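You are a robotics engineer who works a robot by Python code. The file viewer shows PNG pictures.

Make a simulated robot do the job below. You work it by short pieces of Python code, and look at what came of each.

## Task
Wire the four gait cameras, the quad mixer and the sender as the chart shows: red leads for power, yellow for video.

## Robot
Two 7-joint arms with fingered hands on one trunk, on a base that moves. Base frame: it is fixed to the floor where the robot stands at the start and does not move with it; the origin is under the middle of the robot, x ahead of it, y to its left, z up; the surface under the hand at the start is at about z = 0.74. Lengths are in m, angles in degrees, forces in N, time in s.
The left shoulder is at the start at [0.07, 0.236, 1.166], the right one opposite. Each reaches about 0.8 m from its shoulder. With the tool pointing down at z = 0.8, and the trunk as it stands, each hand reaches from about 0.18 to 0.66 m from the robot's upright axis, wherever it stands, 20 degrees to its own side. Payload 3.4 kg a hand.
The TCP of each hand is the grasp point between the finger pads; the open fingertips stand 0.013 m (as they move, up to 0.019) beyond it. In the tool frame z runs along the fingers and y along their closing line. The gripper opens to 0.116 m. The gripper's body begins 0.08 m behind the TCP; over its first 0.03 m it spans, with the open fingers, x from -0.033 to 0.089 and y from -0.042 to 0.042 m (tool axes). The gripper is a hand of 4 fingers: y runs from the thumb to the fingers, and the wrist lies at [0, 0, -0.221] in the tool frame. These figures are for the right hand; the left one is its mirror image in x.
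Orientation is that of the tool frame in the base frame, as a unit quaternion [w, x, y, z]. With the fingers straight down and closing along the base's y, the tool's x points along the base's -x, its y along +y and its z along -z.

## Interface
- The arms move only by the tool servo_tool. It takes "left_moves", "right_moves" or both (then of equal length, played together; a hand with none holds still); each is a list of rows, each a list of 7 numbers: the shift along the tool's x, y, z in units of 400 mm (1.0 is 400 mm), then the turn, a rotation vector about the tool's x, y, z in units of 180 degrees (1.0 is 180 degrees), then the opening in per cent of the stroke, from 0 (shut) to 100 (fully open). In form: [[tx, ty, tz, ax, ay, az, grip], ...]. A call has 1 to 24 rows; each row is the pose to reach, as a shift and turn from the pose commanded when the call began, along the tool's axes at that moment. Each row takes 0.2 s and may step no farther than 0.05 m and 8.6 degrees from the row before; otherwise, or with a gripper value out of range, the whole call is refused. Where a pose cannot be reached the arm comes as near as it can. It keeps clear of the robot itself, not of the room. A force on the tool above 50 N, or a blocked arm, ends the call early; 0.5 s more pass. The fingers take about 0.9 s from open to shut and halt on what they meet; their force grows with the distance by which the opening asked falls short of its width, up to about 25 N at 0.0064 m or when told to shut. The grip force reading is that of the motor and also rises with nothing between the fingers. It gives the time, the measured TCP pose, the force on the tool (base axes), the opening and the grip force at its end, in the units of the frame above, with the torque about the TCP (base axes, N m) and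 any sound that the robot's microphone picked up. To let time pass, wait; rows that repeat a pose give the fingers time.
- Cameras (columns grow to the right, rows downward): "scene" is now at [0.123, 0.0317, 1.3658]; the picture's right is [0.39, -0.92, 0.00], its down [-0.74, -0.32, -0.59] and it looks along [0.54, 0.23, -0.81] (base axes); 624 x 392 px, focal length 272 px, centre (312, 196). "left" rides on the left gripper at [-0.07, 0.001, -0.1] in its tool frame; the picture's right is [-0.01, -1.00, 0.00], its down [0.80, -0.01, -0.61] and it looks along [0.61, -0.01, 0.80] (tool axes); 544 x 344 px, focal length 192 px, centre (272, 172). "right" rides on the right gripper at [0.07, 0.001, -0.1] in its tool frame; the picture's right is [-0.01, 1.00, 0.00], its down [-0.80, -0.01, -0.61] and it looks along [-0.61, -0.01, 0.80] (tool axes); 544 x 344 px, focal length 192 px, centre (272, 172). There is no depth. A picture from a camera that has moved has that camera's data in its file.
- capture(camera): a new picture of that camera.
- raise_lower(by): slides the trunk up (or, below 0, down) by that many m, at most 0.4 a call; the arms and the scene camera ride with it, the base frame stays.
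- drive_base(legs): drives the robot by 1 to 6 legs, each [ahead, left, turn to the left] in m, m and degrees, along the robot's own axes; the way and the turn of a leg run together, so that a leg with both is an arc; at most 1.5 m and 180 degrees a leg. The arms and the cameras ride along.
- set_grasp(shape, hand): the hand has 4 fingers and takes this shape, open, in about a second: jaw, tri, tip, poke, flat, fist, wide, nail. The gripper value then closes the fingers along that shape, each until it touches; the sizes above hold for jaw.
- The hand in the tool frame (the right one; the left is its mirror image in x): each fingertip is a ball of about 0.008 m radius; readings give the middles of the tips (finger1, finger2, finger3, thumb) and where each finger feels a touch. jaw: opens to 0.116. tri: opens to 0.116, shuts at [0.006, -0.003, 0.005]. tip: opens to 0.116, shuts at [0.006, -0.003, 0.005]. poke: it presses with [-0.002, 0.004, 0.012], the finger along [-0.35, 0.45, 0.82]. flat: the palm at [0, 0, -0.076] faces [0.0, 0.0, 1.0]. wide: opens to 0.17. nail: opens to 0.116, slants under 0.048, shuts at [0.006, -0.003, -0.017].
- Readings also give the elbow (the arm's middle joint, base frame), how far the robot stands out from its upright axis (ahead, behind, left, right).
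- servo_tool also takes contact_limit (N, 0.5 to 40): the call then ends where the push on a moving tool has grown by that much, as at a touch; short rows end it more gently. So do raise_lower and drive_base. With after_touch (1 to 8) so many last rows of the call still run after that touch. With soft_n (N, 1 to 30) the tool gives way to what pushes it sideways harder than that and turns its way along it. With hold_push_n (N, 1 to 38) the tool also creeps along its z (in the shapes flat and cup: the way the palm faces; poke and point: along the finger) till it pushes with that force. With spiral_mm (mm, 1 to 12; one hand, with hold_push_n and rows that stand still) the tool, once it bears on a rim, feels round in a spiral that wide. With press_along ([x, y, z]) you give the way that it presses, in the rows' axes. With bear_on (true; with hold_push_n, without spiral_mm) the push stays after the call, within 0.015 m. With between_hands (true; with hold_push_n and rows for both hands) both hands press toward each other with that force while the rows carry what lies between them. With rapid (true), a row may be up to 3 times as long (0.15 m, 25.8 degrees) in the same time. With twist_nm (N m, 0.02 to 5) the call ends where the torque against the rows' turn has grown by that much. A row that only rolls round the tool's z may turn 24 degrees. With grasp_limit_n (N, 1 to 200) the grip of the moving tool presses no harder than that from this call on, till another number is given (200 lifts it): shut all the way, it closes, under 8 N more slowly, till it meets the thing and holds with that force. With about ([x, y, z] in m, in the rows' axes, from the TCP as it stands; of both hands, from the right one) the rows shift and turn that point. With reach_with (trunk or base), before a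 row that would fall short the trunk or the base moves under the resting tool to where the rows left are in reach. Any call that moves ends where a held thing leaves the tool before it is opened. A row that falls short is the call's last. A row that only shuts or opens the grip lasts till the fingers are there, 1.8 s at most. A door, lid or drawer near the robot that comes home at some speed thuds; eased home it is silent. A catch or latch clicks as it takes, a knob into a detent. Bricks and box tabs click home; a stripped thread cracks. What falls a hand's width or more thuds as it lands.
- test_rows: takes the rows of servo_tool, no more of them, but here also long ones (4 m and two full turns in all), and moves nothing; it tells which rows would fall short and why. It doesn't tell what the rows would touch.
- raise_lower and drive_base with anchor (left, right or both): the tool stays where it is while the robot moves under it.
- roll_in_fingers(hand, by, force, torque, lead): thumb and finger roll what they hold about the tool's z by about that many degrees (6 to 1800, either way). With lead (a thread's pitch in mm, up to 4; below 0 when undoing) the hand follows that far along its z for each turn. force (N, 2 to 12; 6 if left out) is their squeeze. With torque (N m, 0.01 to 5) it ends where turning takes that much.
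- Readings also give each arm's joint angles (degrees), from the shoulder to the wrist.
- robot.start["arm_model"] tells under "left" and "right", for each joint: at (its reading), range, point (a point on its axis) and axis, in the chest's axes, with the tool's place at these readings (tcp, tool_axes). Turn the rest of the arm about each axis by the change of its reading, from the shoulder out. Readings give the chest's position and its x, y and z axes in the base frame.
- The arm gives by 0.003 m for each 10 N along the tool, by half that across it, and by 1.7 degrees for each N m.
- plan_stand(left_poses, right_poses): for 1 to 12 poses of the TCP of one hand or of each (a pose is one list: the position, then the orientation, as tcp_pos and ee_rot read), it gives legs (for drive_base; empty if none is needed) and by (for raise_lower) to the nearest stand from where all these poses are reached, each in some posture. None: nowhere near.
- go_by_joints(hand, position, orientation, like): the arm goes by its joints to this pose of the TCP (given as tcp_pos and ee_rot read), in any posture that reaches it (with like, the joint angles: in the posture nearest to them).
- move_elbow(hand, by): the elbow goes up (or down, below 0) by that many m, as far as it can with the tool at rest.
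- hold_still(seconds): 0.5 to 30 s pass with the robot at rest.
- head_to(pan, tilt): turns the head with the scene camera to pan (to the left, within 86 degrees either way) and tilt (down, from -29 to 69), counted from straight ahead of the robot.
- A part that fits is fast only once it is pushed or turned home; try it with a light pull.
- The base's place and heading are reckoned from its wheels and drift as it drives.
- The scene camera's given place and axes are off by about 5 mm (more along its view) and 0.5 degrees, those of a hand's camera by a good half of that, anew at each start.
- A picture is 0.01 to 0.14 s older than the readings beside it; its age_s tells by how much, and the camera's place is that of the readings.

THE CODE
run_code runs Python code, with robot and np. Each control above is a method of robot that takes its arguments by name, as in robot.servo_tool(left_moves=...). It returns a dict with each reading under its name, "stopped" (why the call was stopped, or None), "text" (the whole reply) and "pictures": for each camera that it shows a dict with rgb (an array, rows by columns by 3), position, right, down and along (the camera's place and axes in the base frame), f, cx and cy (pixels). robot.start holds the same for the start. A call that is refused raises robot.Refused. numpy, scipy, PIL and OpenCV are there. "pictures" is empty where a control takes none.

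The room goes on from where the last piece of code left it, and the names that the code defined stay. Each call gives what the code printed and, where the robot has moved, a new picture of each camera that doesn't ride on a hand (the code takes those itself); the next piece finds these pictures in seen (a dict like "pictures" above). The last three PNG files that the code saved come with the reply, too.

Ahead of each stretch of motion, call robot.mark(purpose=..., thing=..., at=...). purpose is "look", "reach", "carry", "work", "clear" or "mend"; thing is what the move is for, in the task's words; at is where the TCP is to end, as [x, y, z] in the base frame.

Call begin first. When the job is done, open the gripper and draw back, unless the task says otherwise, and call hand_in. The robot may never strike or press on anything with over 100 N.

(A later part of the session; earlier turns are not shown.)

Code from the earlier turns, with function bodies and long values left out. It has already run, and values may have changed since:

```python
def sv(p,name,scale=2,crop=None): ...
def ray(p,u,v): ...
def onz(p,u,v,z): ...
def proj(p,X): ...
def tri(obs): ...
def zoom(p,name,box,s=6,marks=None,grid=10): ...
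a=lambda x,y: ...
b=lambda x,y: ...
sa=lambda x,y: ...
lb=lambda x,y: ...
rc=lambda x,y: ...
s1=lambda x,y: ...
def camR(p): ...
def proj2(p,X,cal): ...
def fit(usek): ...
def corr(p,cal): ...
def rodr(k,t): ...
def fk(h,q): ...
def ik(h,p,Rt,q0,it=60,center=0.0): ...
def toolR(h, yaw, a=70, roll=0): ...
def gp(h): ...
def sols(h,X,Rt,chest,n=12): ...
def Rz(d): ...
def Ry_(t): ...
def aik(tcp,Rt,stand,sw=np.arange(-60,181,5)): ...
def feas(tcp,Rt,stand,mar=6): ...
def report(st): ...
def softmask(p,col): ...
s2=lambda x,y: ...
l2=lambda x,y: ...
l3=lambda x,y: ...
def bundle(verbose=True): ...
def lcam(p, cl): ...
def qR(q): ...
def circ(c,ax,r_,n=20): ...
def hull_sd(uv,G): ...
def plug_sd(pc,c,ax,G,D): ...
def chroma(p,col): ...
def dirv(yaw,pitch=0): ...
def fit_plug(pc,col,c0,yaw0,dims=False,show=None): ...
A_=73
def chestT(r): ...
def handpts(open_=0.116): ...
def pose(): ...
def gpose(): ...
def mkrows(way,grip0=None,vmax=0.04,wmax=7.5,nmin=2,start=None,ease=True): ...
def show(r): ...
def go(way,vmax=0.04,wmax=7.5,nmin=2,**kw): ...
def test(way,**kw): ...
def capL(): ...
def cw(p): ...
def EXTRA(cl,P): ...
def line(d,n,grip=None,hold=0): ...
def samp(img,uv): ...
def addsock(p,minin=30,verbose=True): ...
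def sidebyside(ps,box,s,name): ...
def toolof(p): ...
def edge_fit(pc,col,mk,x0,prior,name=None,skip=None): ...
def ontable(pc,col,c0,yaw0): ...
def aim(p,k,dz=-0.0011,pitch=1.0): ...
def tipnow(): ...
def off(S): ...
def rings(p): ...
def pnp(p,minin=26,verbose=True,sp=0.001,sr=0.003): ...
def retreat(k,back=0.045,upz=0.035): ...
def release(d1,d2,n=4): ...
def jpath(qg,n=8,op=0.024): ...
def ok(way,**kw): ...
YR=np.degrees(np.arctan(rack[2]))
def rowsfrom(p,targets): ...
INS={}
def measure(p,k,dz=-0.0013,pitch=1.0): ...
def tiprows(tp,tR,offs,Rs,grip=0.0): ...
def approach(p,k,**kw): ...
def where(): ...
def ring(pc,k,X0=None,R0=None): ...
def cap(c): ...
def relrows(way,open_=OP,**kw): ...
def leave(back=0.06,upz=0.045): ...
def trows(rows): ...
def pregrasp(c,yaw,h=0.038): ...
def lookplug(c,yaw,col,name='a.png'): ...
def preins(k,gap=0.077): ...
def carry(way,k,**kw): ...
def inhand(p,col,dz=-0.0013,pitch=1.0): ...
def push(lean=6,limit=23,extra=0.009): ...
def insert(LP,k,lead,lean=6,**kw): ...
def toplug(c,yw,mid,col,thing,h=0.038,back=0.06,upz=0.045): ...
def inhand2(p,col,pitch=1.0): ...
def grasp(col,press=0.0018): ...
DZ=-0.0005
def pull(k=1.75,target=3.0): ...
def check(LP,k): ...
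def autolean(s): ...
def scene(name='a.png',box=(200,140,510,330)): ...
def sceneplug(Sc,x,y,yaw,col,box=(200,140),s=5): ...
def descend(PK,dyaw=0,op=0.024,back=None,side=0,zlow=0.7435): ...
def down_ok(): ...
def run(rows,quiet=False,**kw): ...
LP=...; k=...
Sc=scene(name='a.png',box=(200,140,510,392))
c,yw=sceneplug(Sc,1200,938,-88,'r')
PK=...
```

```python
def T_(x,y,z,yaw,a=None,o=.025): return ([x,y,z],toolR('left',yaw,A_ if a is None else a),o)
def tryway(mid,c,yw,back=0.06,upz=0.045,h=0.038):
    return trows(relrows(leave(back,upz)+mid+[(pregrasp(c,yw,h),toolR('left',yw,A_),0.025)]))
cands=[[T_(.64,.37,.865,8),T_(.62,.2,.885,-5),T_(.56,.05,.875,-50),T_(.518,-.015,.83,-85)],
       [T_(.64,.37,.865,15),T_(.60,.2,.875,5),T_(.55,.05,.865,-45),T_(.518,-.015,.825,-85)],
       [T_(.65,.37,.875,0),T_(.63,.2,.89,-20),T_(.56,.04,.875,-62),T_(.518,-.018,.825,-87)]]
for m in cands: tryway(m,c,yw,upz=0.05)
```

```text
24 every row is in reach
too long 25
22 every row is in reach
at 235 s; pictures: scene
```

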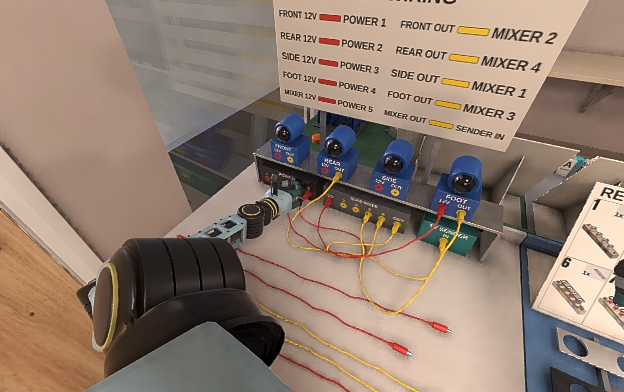

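```python
PK=toplug(c,yw,cands[2],'r','red lead for SIDE 12V',upz=0.05)
```

```text
22 every row is in reach
stop None | G [ 0.5115 -0.0241  0.786 ] yaw -89.6 a 73.3 F [0.2, 0.0, 0.1]  open 0.0254 gf 0.1 q [6.1, 59.2, -39.7, 107.5, 136.0, -21.5, -3.4] elb [0.3766, 0.4401, 0.9766] t 239.6
plug [ 0.5148 -0.0362  0.745 ] -89.0 {'n': 41, 'rms': 0.15, 'side': -0.02, 'nfront': 9, 'rel': -0.29} | coarse [ 0.515  -0.0355  0.745 ] -88.7 G [ 0.5109 -0.0266  0.7849]
at 240 s; pictures: scene, a.png
```

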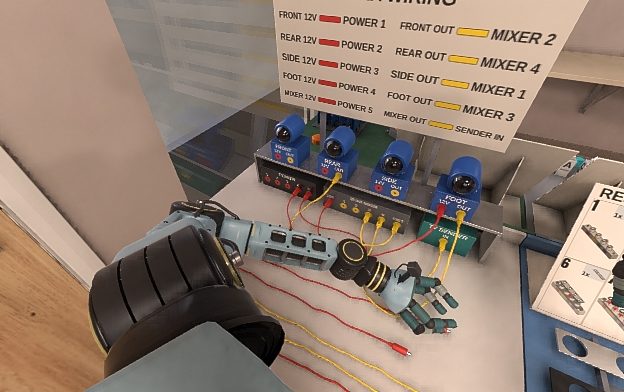

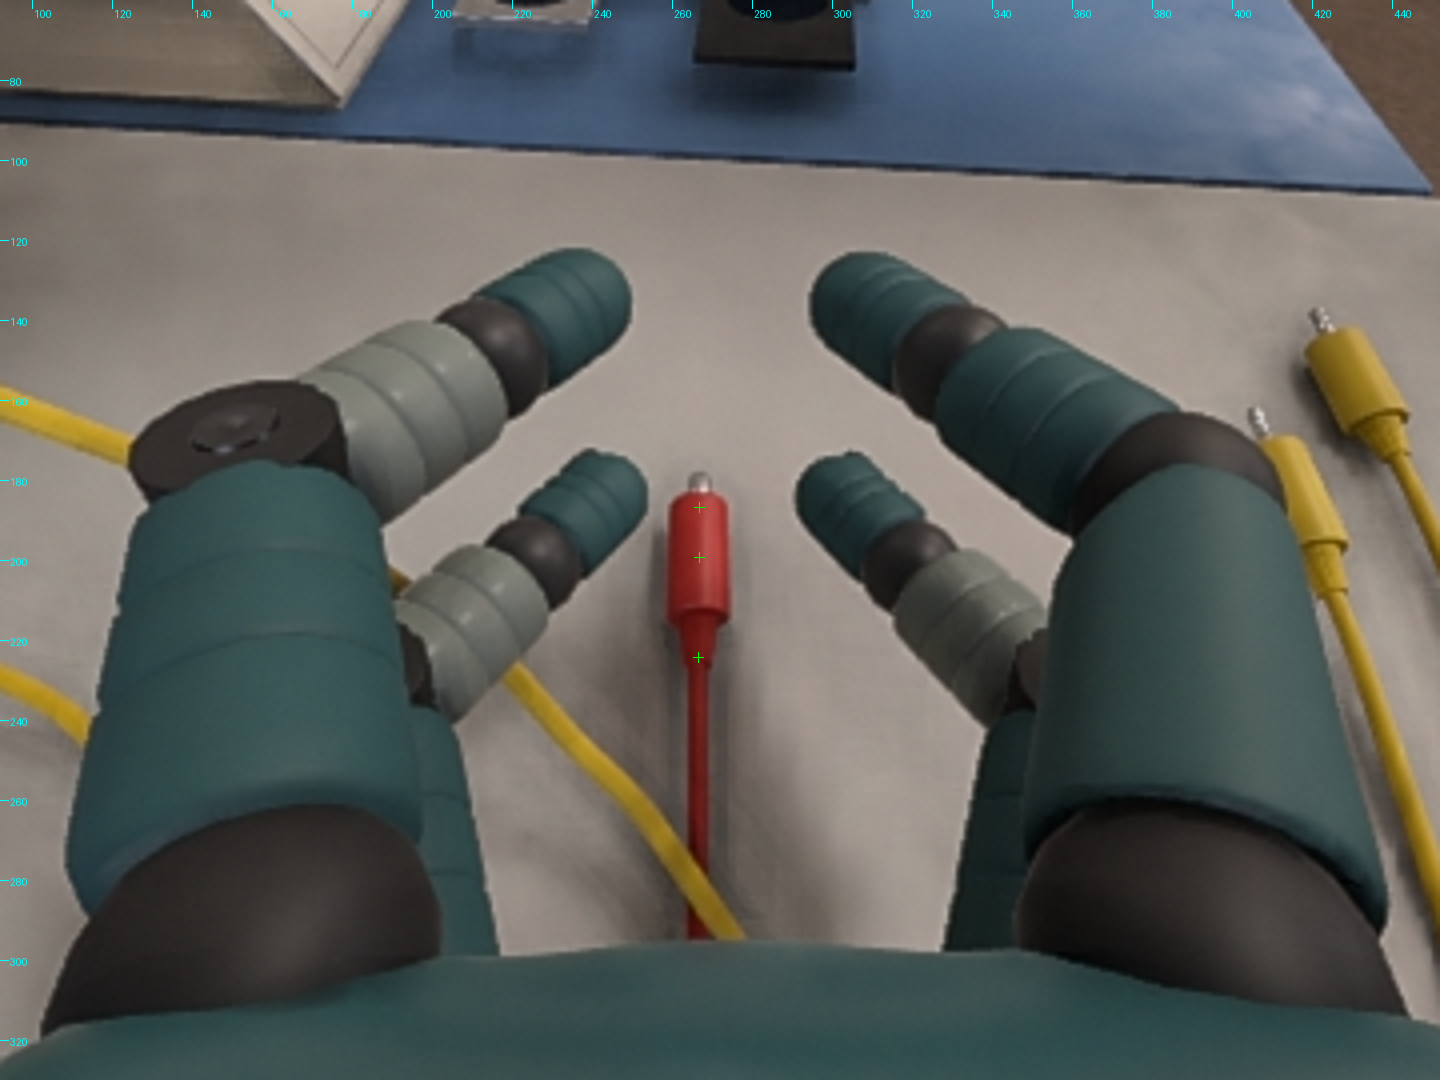

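```python
r=descend(PK)
if down_ok(): print(grasp('r'))
zoom(capL(),'a.png',(92,60,452,330),3)
```

```text
stop stopped in row 10 (left hand): the force on the tool changed by as much as was asked; the commanded pose now lies on the row's line, as far along as the tool got | G [ 0.5156 -0.0256  0.7483] yaw -88.9 a 72.6 F [0.1, 0.1, 0.3]  open 0.0241 gf 0.0 q [4.8, 53.1, -39.1, 100.1, 134.8, -24.3, -8.0] elb [0.3657, 0.4244, 0.9541] t 242.8
    left_touch [None, [0.0257, 0.0196, 0.0071], None, None]
    stopped in row 10 (left hand) the force on the tool changed by as much as was asked; the commanded pose now lies on the row's line, as far along as the tool got
stop None | G [ 0.5142 -0.0271  0.7459] yaw -89.3 a 72.6 F [-1.4, -0.2, 5.4]  open 0.0 gf 0.0 q [4.6, 52.8, -38.9, 99.9, 134.9, -24.6, -8.2] elb [0.3654, 0.4259, 0.9527] t 244.7
    left_touch [None, [0.0216, 0.0105, 0.0082], [0.0235, -0.0149, 0.0126], None]
   tips [[-0.0182, 0.0092, 0.0057], [0.0195, 0.0138, 0.0047], [0.0195, -0.0154, 0.0049], [-0.0187, -0.0047, 0.0062]]
   inhand [ 8.8932 -1.0955 -0.3067] {'n': 34, 'rms': 0.21, 'side': -0.06, 'nfront': 9, 'rel': -0.33} [ 7.39 -1.01 -0.54  1.28 -0.16]
False
at 245 s; pictures: scene, a.png
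```

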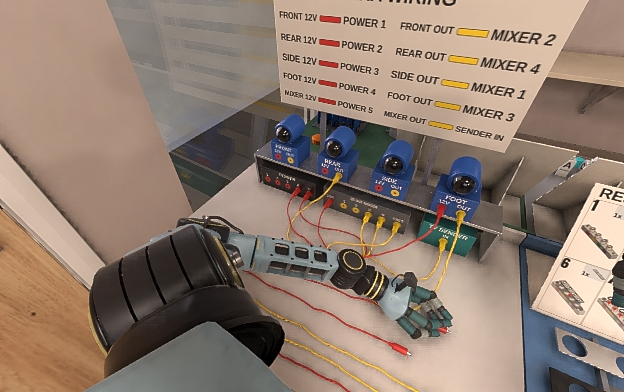

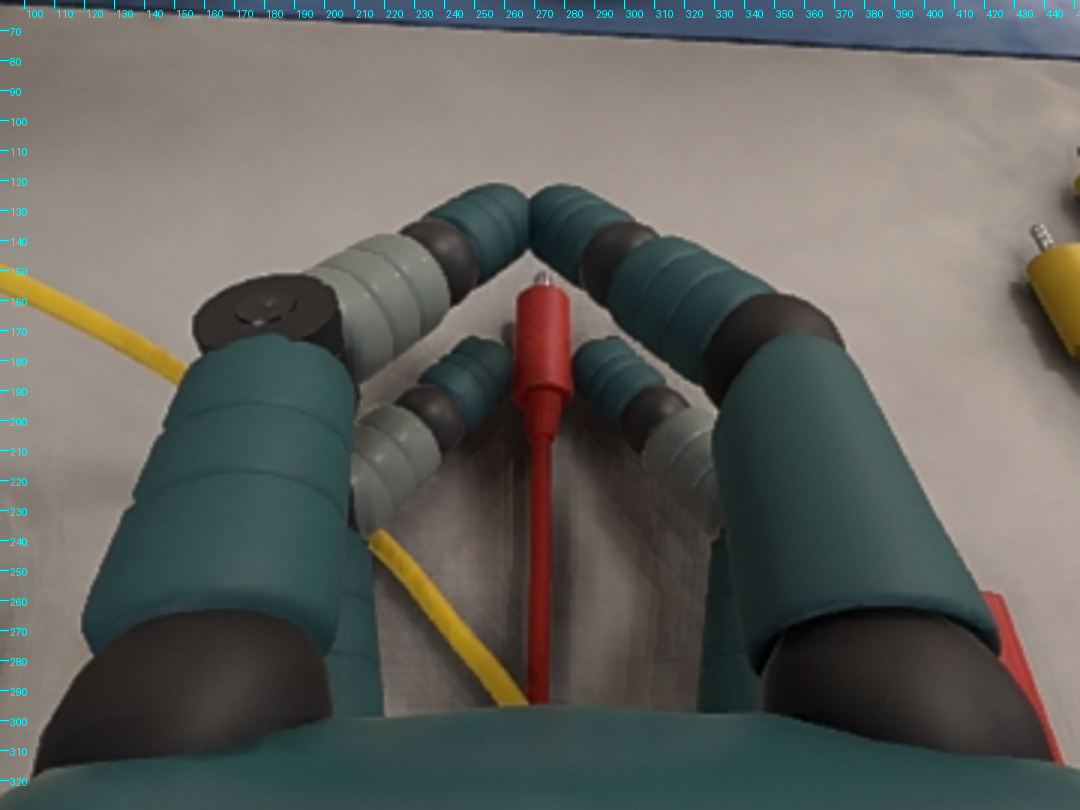

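```python
r=robot.capture(camera='left'); print({k_:r[k_] for k_ in r if k_ in('left_fingertips','left_touch','left_grip_force','left_opening')}); print(r['text'][:900])
p=capL(); zoom(p,'a.png',(192,100,352,260),6); print(inhand(p,'r',DZ,0)[2:],inhand2(p,'r',0)[0])
```

```text
{}
taken
(array([ 0.0089, -0.0011, -0.0003]), {'n': 33, 'rms': 0.22, 'side': -0.02, 'nfront': 9, 'rel': -0.37}) [ 7.53 -1.01 -0.56  1.13 -0.17]
at 245 s; pictures: a.png
```

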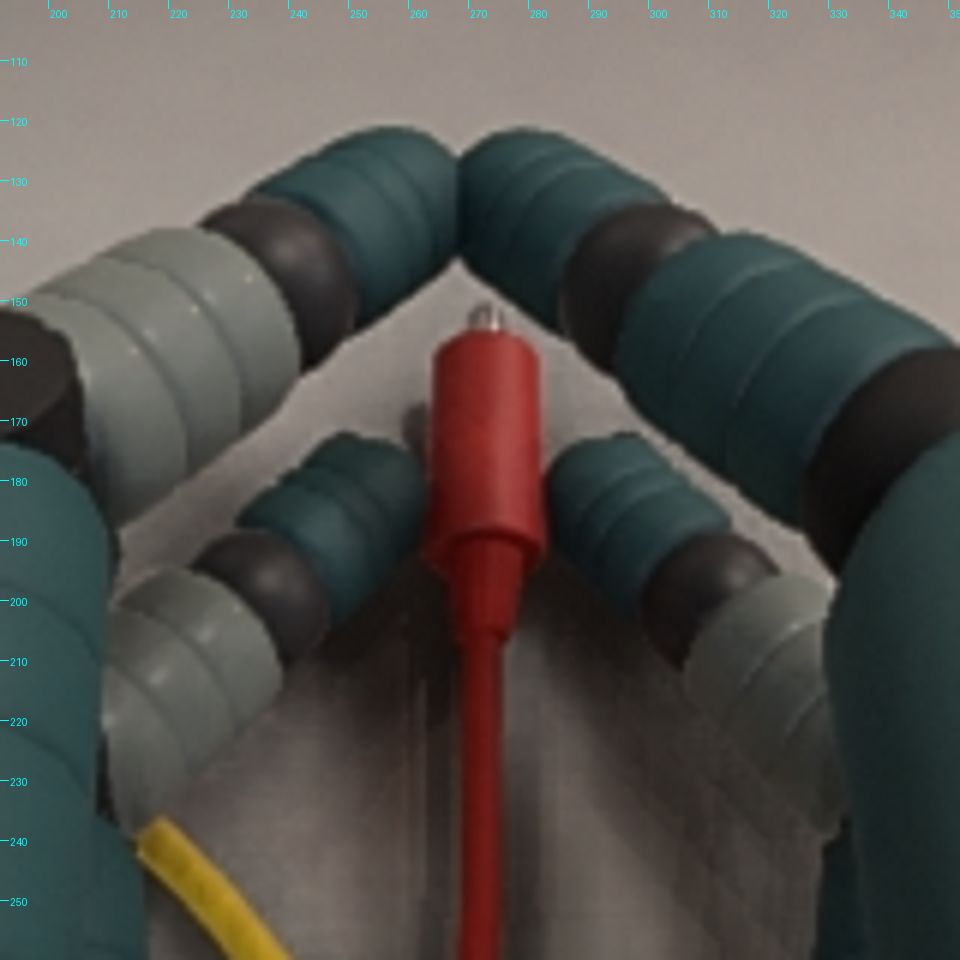

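```python
p_,R_=pose(); d=[float(v) for v in R_.T@np.array([0,0,0.0005])/0.4]
r=run([d+[0,0,0,0]]*2); print(r['left_fingertips'])
p=capL(); zoom(p,'a.png',(192,100,352,260),6); x=inhand(p,'r',DZ,0)[2]; print(x*1000,inhand2(p,'r',0)[0]); INS['pg']=p; INS['sg']=x[0]
```

```text
stop None | G [ 0.514  -0.0273  0.7457] yaw -89.0 a 72.6 F [-1.8, -0.7, 4.8]  open 0.0 gf 24.8 q [4.6, 52.8, -38.9, 99.9, 134.9, -24.6, -8.2] elb [0.3654, 0.4259, 0.9527] t 245.4
    left_touch [None, [0.0191, 0.0051, 0.0034], [0.0194, -0.0088, 0.0059], None]
[[-0.0179, 0.007, 0.006], [0.019, 0.0099, 0.0034], [0.0195, -0.0129, 0.0055], [-0.0189, -0.002, 0.0049]]
[ 8.2579 -1.6116  0.185 ] [ 5.24 -1.57  0.59  3.03 -0.13]
at 245 s; pictures: scene, a.png
```

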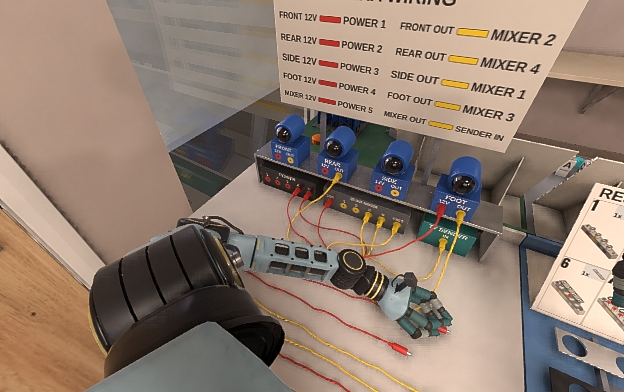

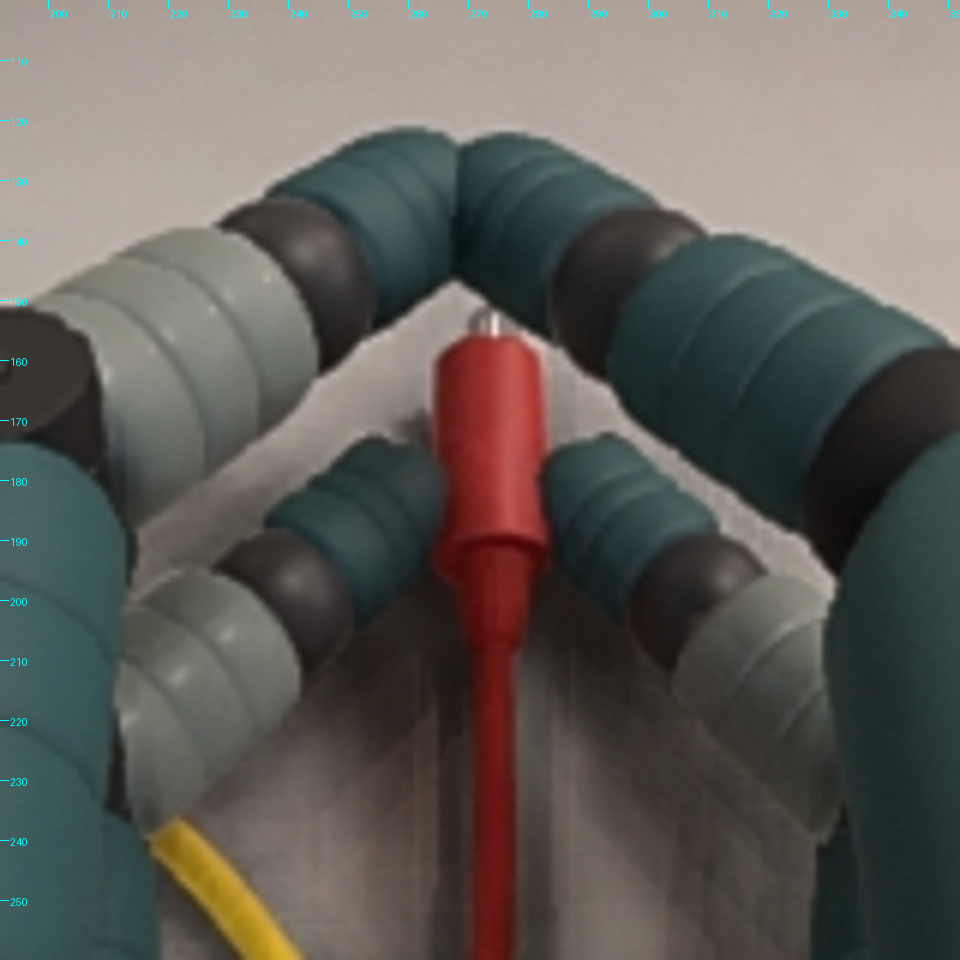

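```python
X,R=gpose(); k='SIDE12'
for mid in ([T_(.475,-.015,.81,-60,o=0),T_(.54,.09,.875,-22,o=0)],[T_(.48,-.02,.81,-60,o=0),T_(.57,.08,.875,-22,o=0)]):
    way=[(X+[-0.005,0,0.025],R,0)]+mid+[(preins(k),toolR('left',YR,A_),0)]
    LP=carry(way,k,vmax=0.04)
    if LP is not None: check(LP,k); break
```

```text
15 left hand would fall short: row 9, 10, 11 (row 9: joint 4 at its end (1 is at the shoulder); short by 0.023 m and 5.0 degrees; another posture of the arm reaches the last pose; with reach_with the rob
15 every row is in reach
stop None | G [0.6786 0.191  0.8791] yaw -3.2 a 73.0 F [0.6, 0.1, 0.2]  open 0.0 gf 25.2 q [-4.4, 76.3, -27.0, 130.6, 161.8, 71.5, 9.2] elb [0.3787, 0.4837, 1.0483] t 248.9
    left_touch [None, [0.0194, 0.0059, 0.0038], [0.0186, -0.0088, 0.0049], None]
s at grasp 8.26 now 8.61 size fit [ 5.82 -1.18  1.49  2.77  0.1 ]
pnp ['M2', 'REAR12', 'SIDE12', 'SIDEOUT'] dpos [-0.8844  0.8748  0.6586] drot [-0.1238  0.0183 -0.1067] rms px 0.10
inhand s,y,yaw [ 8.6083 -1.3249  1.3191] {'n': 29, 'rms': 0.23, 'side': -0.31, 'nfront': 9, 'rel': -0.13} own [-0.01 -0.2   0.04] | tip->socket [45.9896 -1.1781 -0.4196] plug yaw -1.8 pitch 1.0
at 249 s; pictures: scene, a.png, b.png
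```

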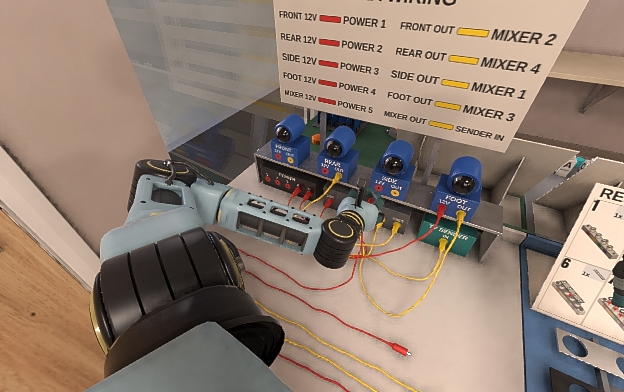

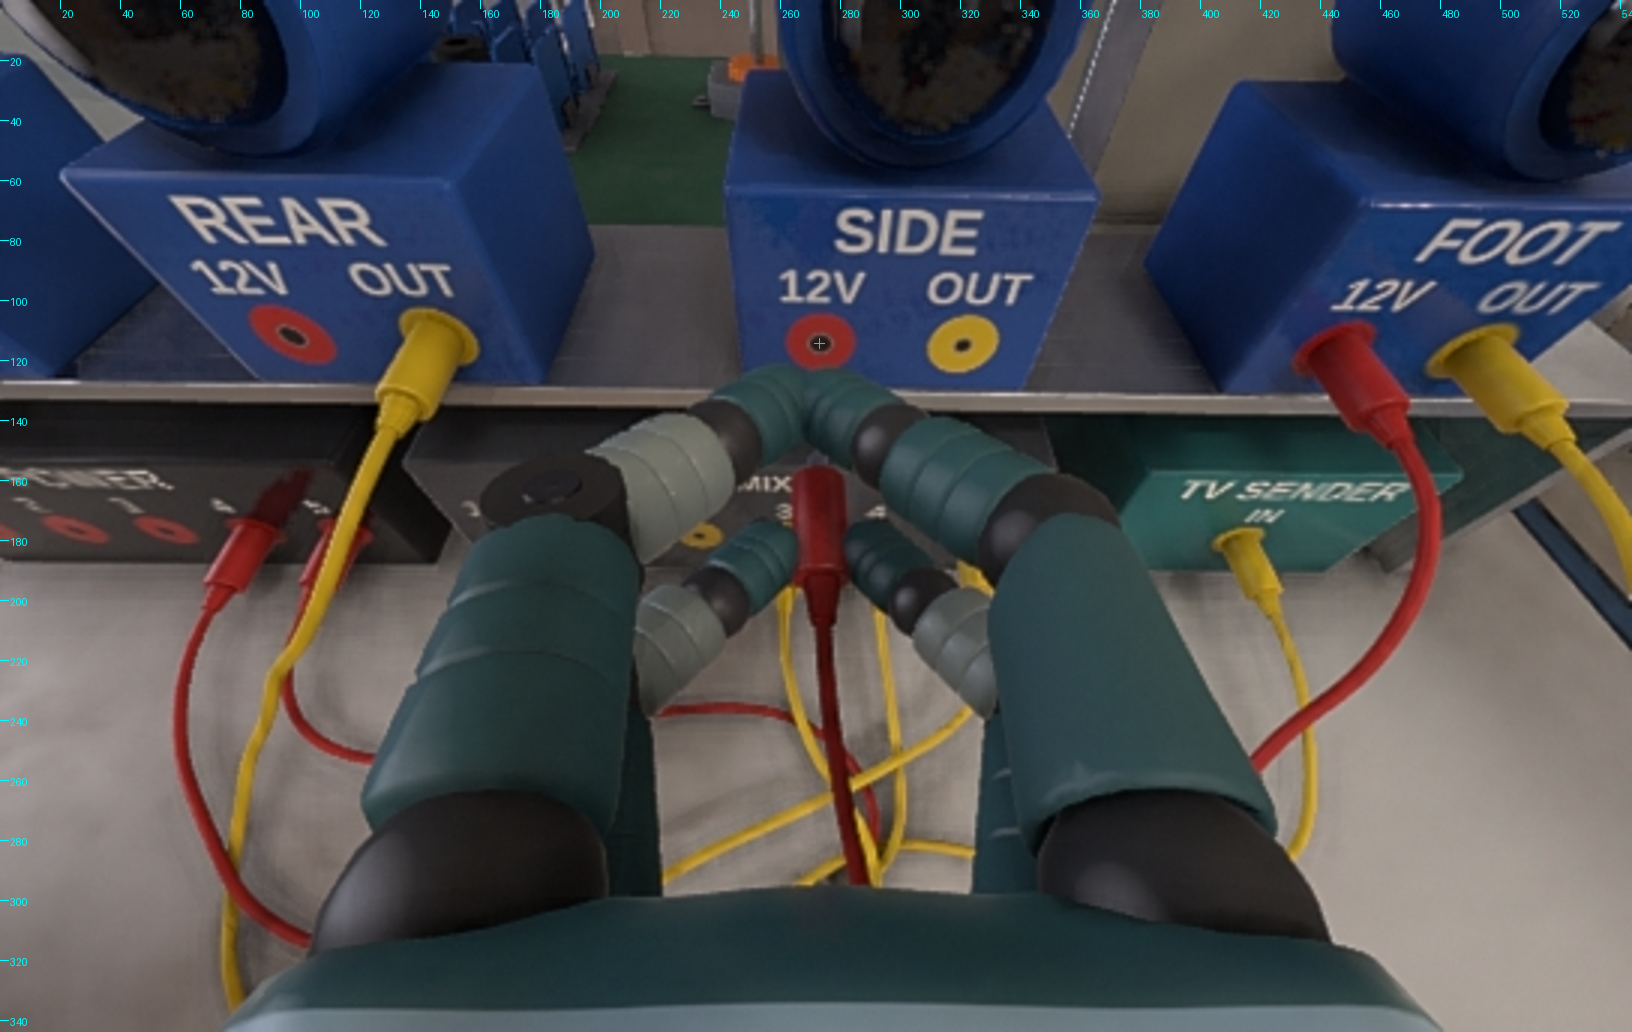

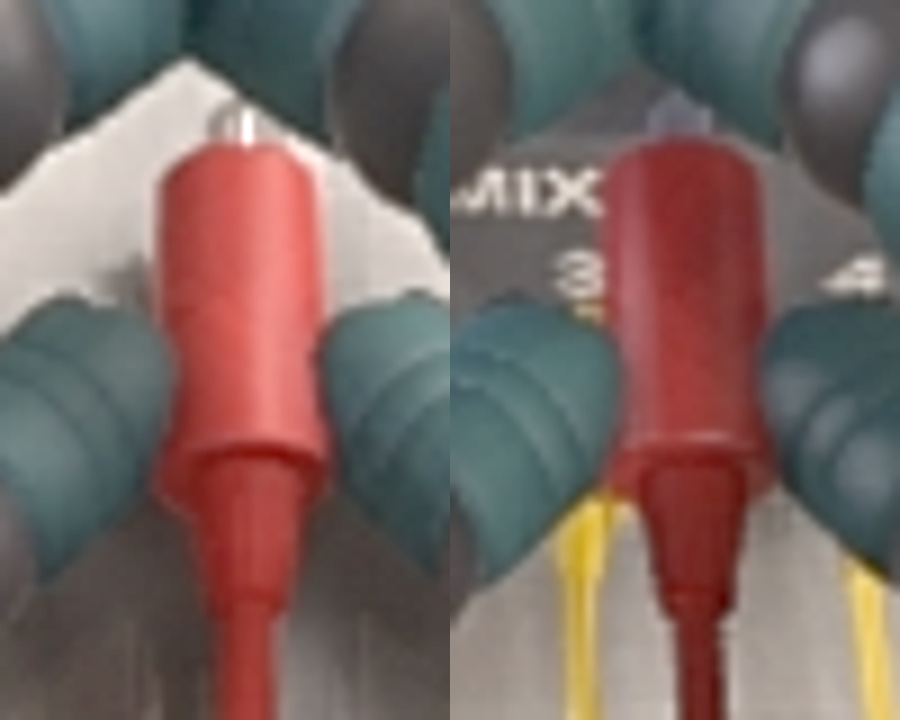

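```python
print(insert(LP,k,'5R',lean=autolean(0.0085),dz=DZ))
Sc=scene(name='a.png',box=(200,140,510,392))
```

```text
pnp ['M2', 'REAR12', 'SIDE12', 'SIDEOUT'] dpos [-0.8844  0.8748  0.6586] drot [-0.1238  0.0183 -0.1067] rms px 0.10
inhand s,y,yaw [ 8.6083 -1.3249  1.3191] {'n': 29, 'rms': 0.23, 'side': -0.31, 'nfront': 9, 'rel': -0.13} own [-0.01 -0.2   0.04] | tip->socket [45.9896 -1.1781 -0.4196] plug yaw -1.8 pitch 1.0
stop None | G [0.7201 0.1876 0.8783] yaw -4.4 a 73.0 F [-0.9, 0.2, 0.8]  open 0.0 gf 25.2 q [-2.3, 69.7, -22.3, 122.3, 164.2, 63.3, 1.1] elb [0.377, 0.4717, 1.0229] t 250.2
    left_touch [None, [0.0195, 0.0055, 0.0036], [0.0195, -0.0084, 0.0051], None]
pnp ['REAR12'] dpos [-0.3407  0.3761  0.1588] drot [0.0339 0.0104 0.0476] rms px 0.00
   tip->socket [ 2.2731 -1.5099  1.3651]
stop None | G [0.7343 0.1865 0.8805] yaw -4.1 a 77.2 F [-17.3, 3.3, -2.2] [-16.19, 2.99, -2.23] open 0.0 gf 24.6 q [-4.2, 61.3, -18.1, 117.9, 156.3, 59.1, -2.5] elb [0.3614, 0.4601, 0.9865] t 252.3
    left_touch [None, [0.0191, 0.0063, 0.0043], [0.0188, -0.0078, 0.0038], None]
    heard snap
   moment [0.06, 0.25, 0.04]
pnp ['REAR12'] dpos [-0.5675  0.6368  0.3128] drot [0.0592 0.0136 0.0783] rms px 0.00
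   tip->socket [-10.6356   0.5504  -3.1004]
stop None | G [0.733  0.1855 0.8782] yaw -4.2 a 78.0 F [3.9, 0.2, -0.8] [2.74, 0.6, 0.02] open 0.0 gf 24.7 q [-5.9, 61.7, -17.5, 119.1, 154.6, 59.7, -1.1] elb [0.3607, 0.4613, 0.9907] t 253.2
    left_touch [None, [0.0188, 0.0064, 0.0037], [0.0182, -0.0081, 0.0041], None]
PULL 3.8838881933024405
pnp ['REAR12'] dpos [-0.6635  1.0909  0.7634] drot [ 0.1138 -0.0055  0.1076] rms px 0.01
   tip->socket [-10.221   -0.8443  -1.6713]
True
at 253 s; pictures: scene, b.png, a.png
```

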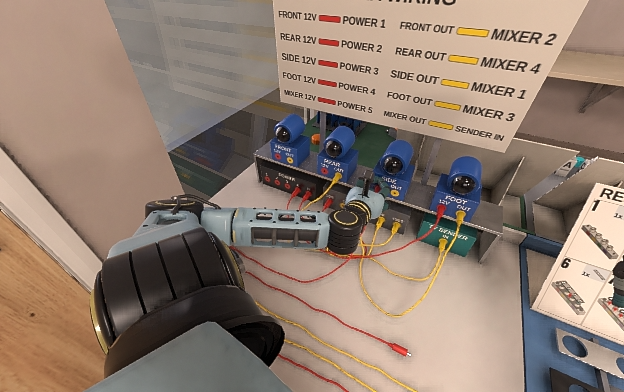

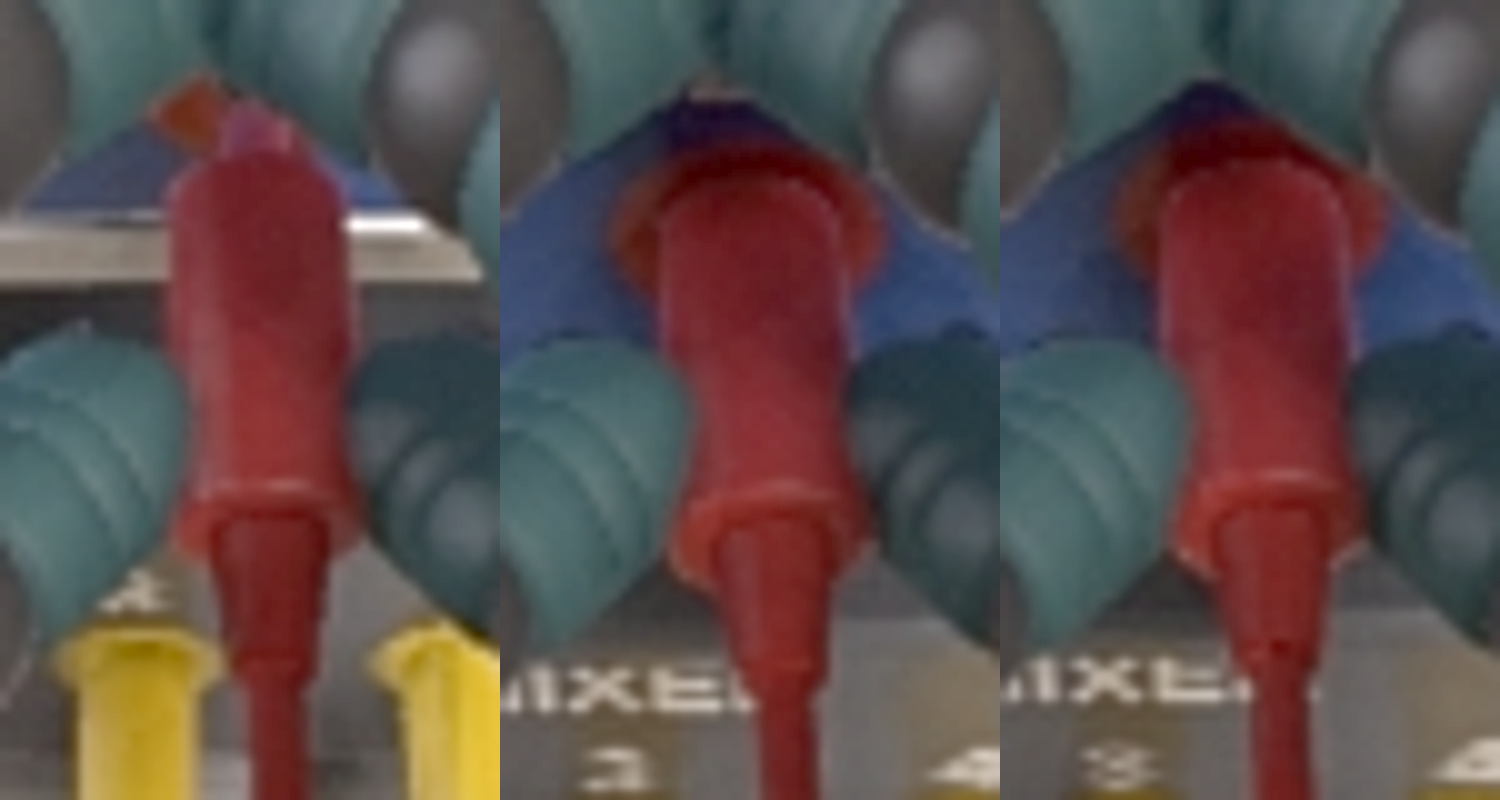

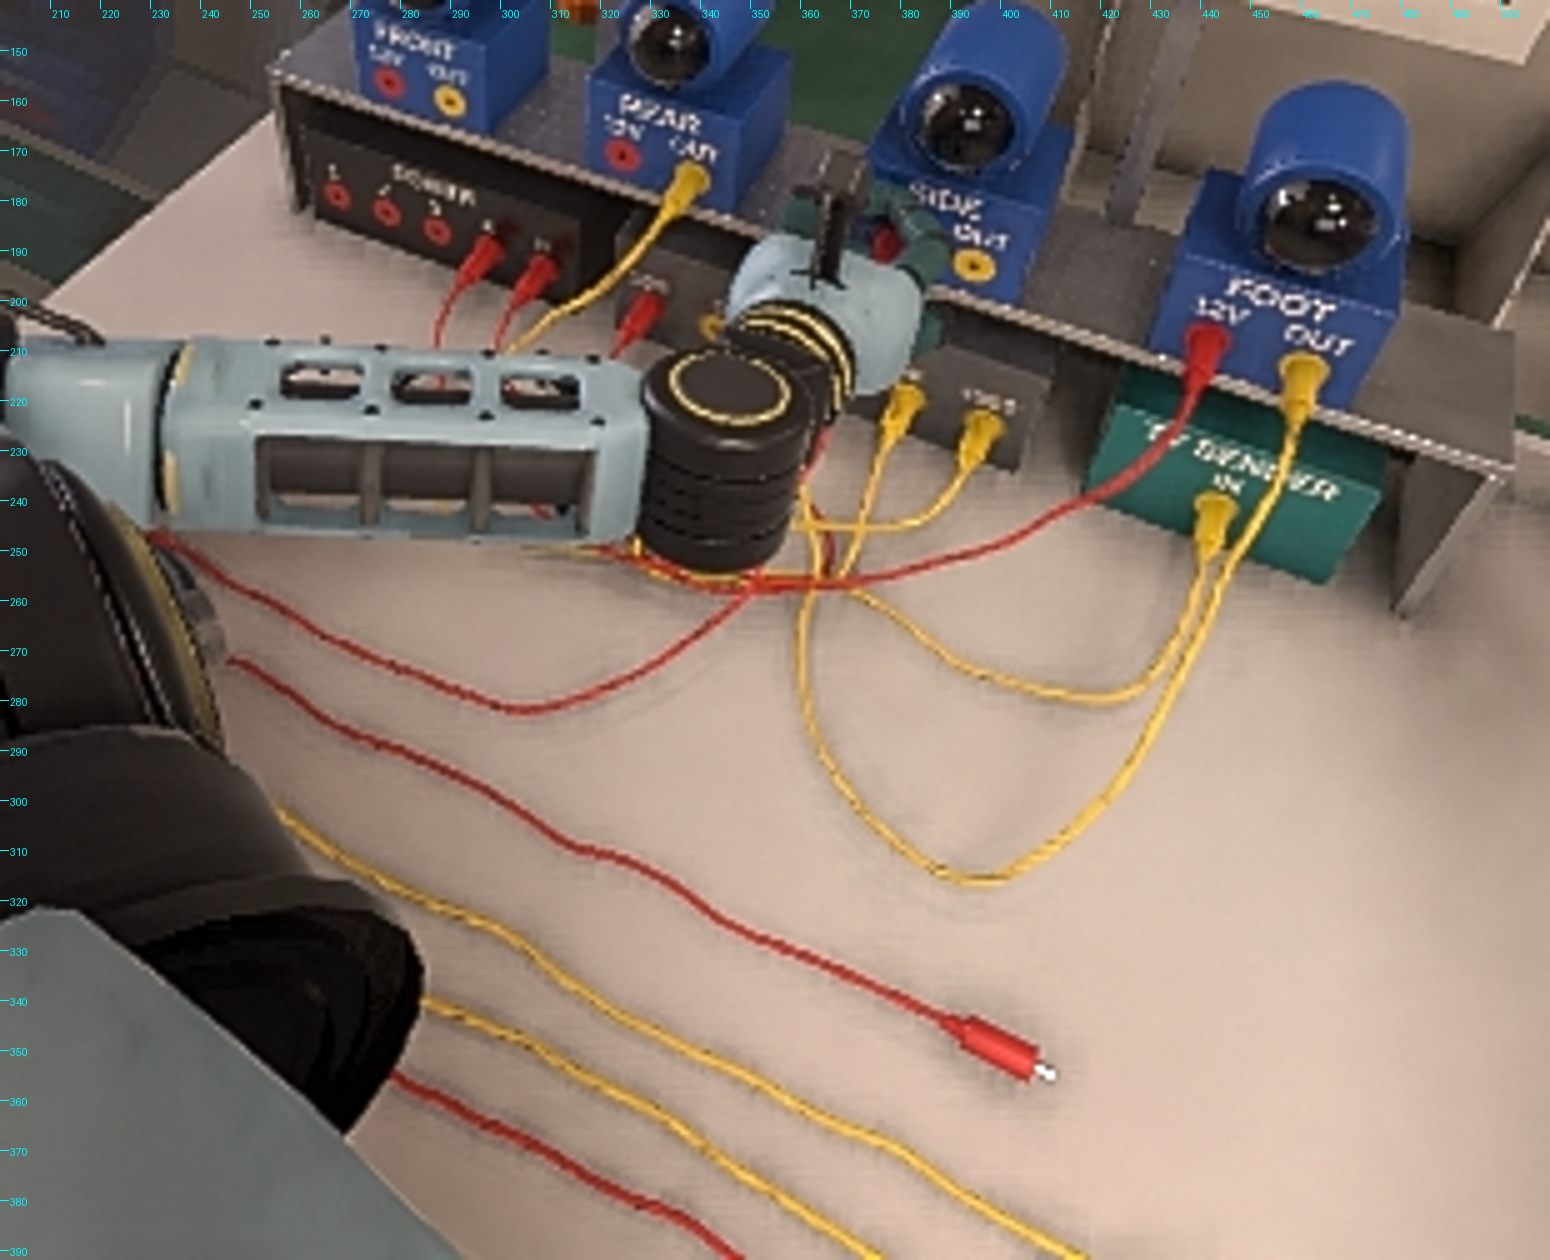

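```python
c,yw=np.array([0.502,0.577,0.745]),87
for mid in ([T_(.63,.33,.905,32),T_(.525,.52,.84,78)],[T_(.65,.36,.90,40),T_(.545,.53,.83,78)]):
    PK=toplug(c,yw,mid,'r','red lead for POWER 3',upz=0.03)
    if PK is not None: break
```

```text
18 every row is in reach
stop None | G [0.4994 0.5695 0.7871] yaw 86.9 a 73.0 F [-0.6, -0.5, -0.3]  open 0.0246 gf 0.0 q [-27.2, 13.3, 32.1, 110.8, 131.5, 94.1, -1.3] elb [0.1856, 0.3824, 0.8853] t 257.3
plug [0.5003 0.57   0.745 ] 91.5 {'n': 41, 'rms': 0.18, 'side': -0.12, 'nfront': 9, 'rel': -0.33} | coarse [0.5004 0.5691 0.745 ] 91.4 G [0.5001 0.5701 0.7851]
at 257 s; pictures: scene, a.png
```

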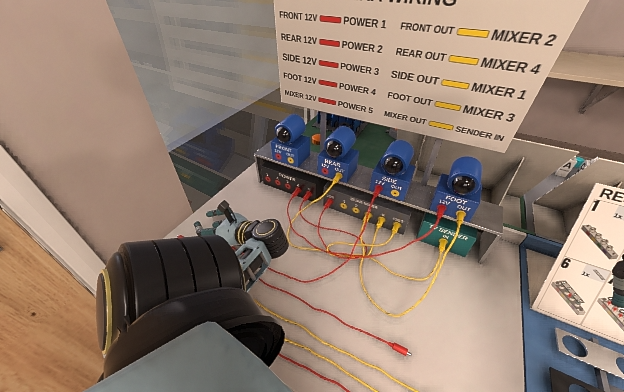

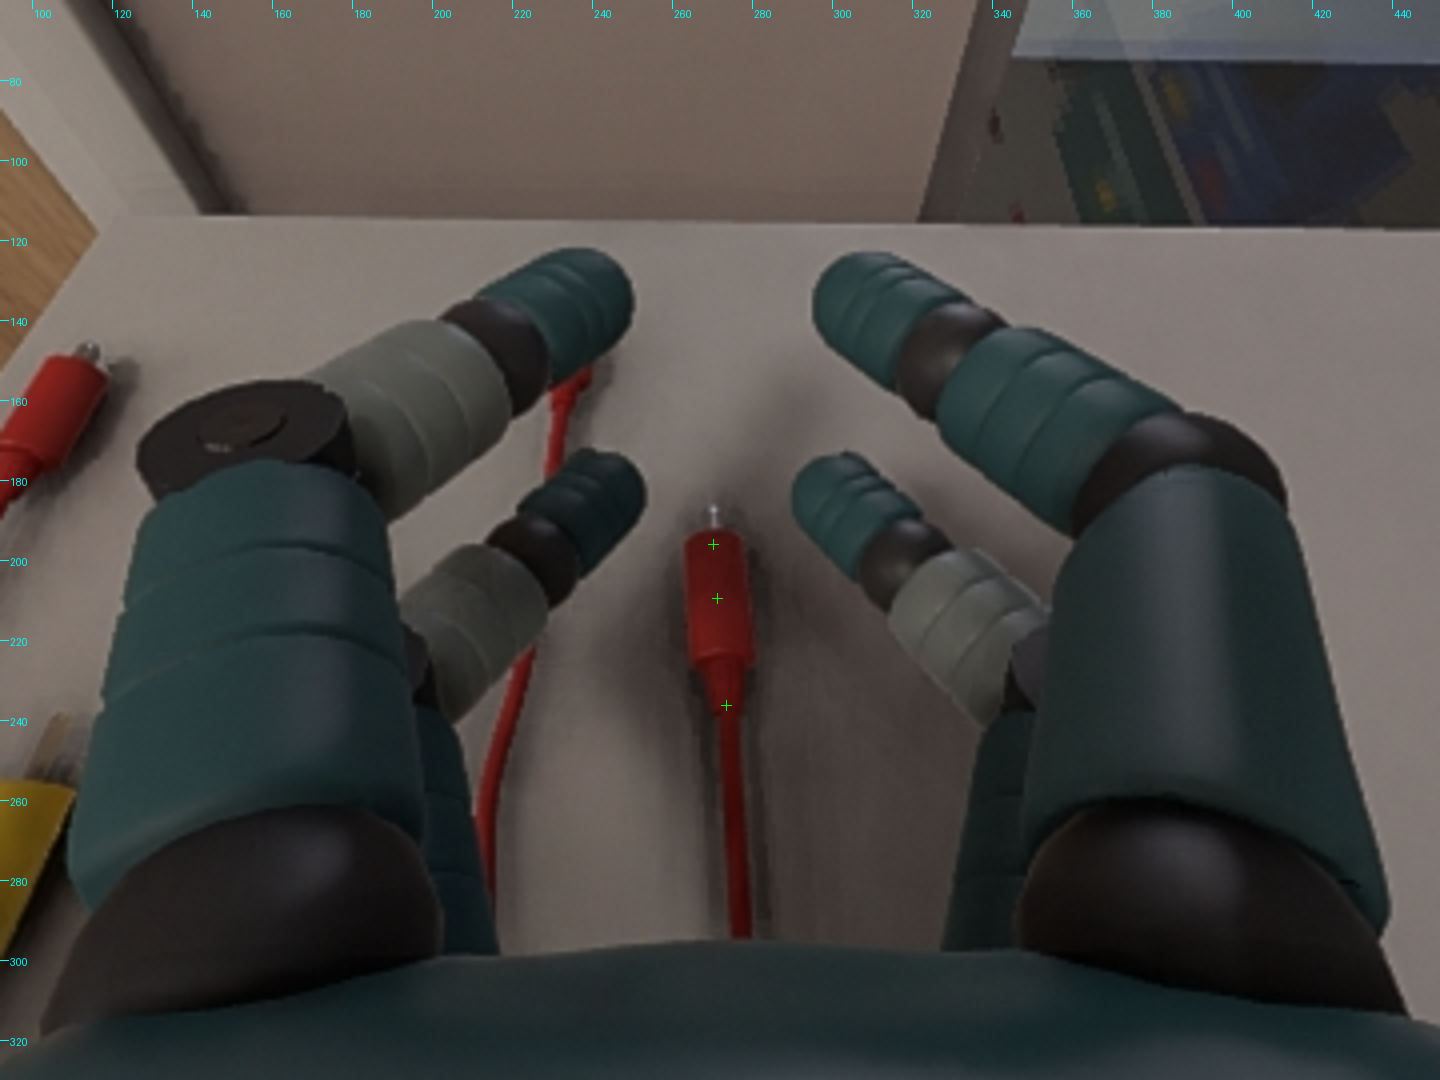

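```python
r=descend(PK)
if down_ok() and grasp('r'):
    X,R=gpose(); k='P3'
    for mid in ([T_(.57,.53,.815,52,o=0),T_(.665,.492,.80,8,o=0)],[T_(.60,.53,.815,52,o=0),T_(.675,.492,.80,12,o=0)]):
        way=[(X+[0,0,0.028],R,0)]+mid+[(preins(k),toolR('left',YR,A_),0)]
        LP=carry(way,k,vmax=0.04)
        if LP is not None: check(LP,k); break
else: zoom(capL(),'a.png',(92,60,452,330),3)
```

```text
stop stopped in row 10 (left hand): the force on the tool changed by as much as was asked; the commanded pose now lies on the row's line, as far along as the tool got | G [0.4991 0.5602 0.7462] yaw 91.5 a 72.8 F [-0.7, -0.4, 0.0]  open 0.0233 gf 0.1 q [-21.3, 12.0, 29.5, 100.7, 127.8, 95.0, 4.2] elb [0.2052, 0.3626, 0.8737] t 260.6
    left_touch [None, [0.0259, 0.0202, 0.0068], [0.0256, -0.0204, 0.0071], None]
    stopped in row 10 (left hand) the force on the tool changed by as much as was asked; the commanded pose now lies on the row's line, as far along as the tool got
stop None | G [0.4993 0.5599 0.746 ] yaw 91.3 a 73.2 F [2.4, -0.3, 5.5]  open 0.0014 gf 24.9 q [-21.3, 11.9, 29.5, 100.5, 127.5, 94.8, 4.8] elb [0.2029, 0.3654, 0.8743] t 262.1
    left_touch [None, [0.0187, 0.0059, 0.0049], [0.0207, -0.0092, 0.0074], None]
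   tips [[-0.0195, 0.0051, 0.0038], [0.0186, 0.011, 0.0044], [0.0187, -0.0128, 0.005], [-0.0196, -0.0046, 0.0035]]
   inhand [ 9.764  -1.0745  0.093 ] {'n': 30, 'rms': 0.23, 'side': -0.2, 'nfront': 9, 'rel': -0.33} [ 6.48 -1.04  0.29  3.28 -0.05]
15 every row is in reach
stop None | G [0.6936 0.4839 0.7692] yaw -3.0 a 73.1 F [0.1, -0.3, 0.1]  open 0.0016 gf 25.8 q [-45.1, 34.1, 36.9, 93.7, 143.4, -1.2, -2.9] elb [0.1939, 0.4801, 0.9605] t 265.6
    left_touch [None, [0.0191, 0.0067, 0.0045], [0.0193, -0.0081, 0.0046], None]
s at grasp 9.76 now 10.13 size fit [ 6.57 -0.73  1.83  3.6   0.06]
pnp ['P1', 'P2', 'P3', 'M1', 'M2'] dpos [-1.4671  1.1963 -0.3209] drot [-0.0523  0.1027  0.0414] rms px 0.07
inhand s,y,yaw [10.1304 -0.8331  1.364 ] {'n': 30, 'rms': 0.29, 'side': -0.31, 'nfront': 9, 'rel': -0.3} own [-0.   -0.02  0.14] | tip->socket [44.4486 -1.846   1.9424] plug yaw -1.4 pitch 0.9
at 266 s; pictures: scene, a.png, b.png
```

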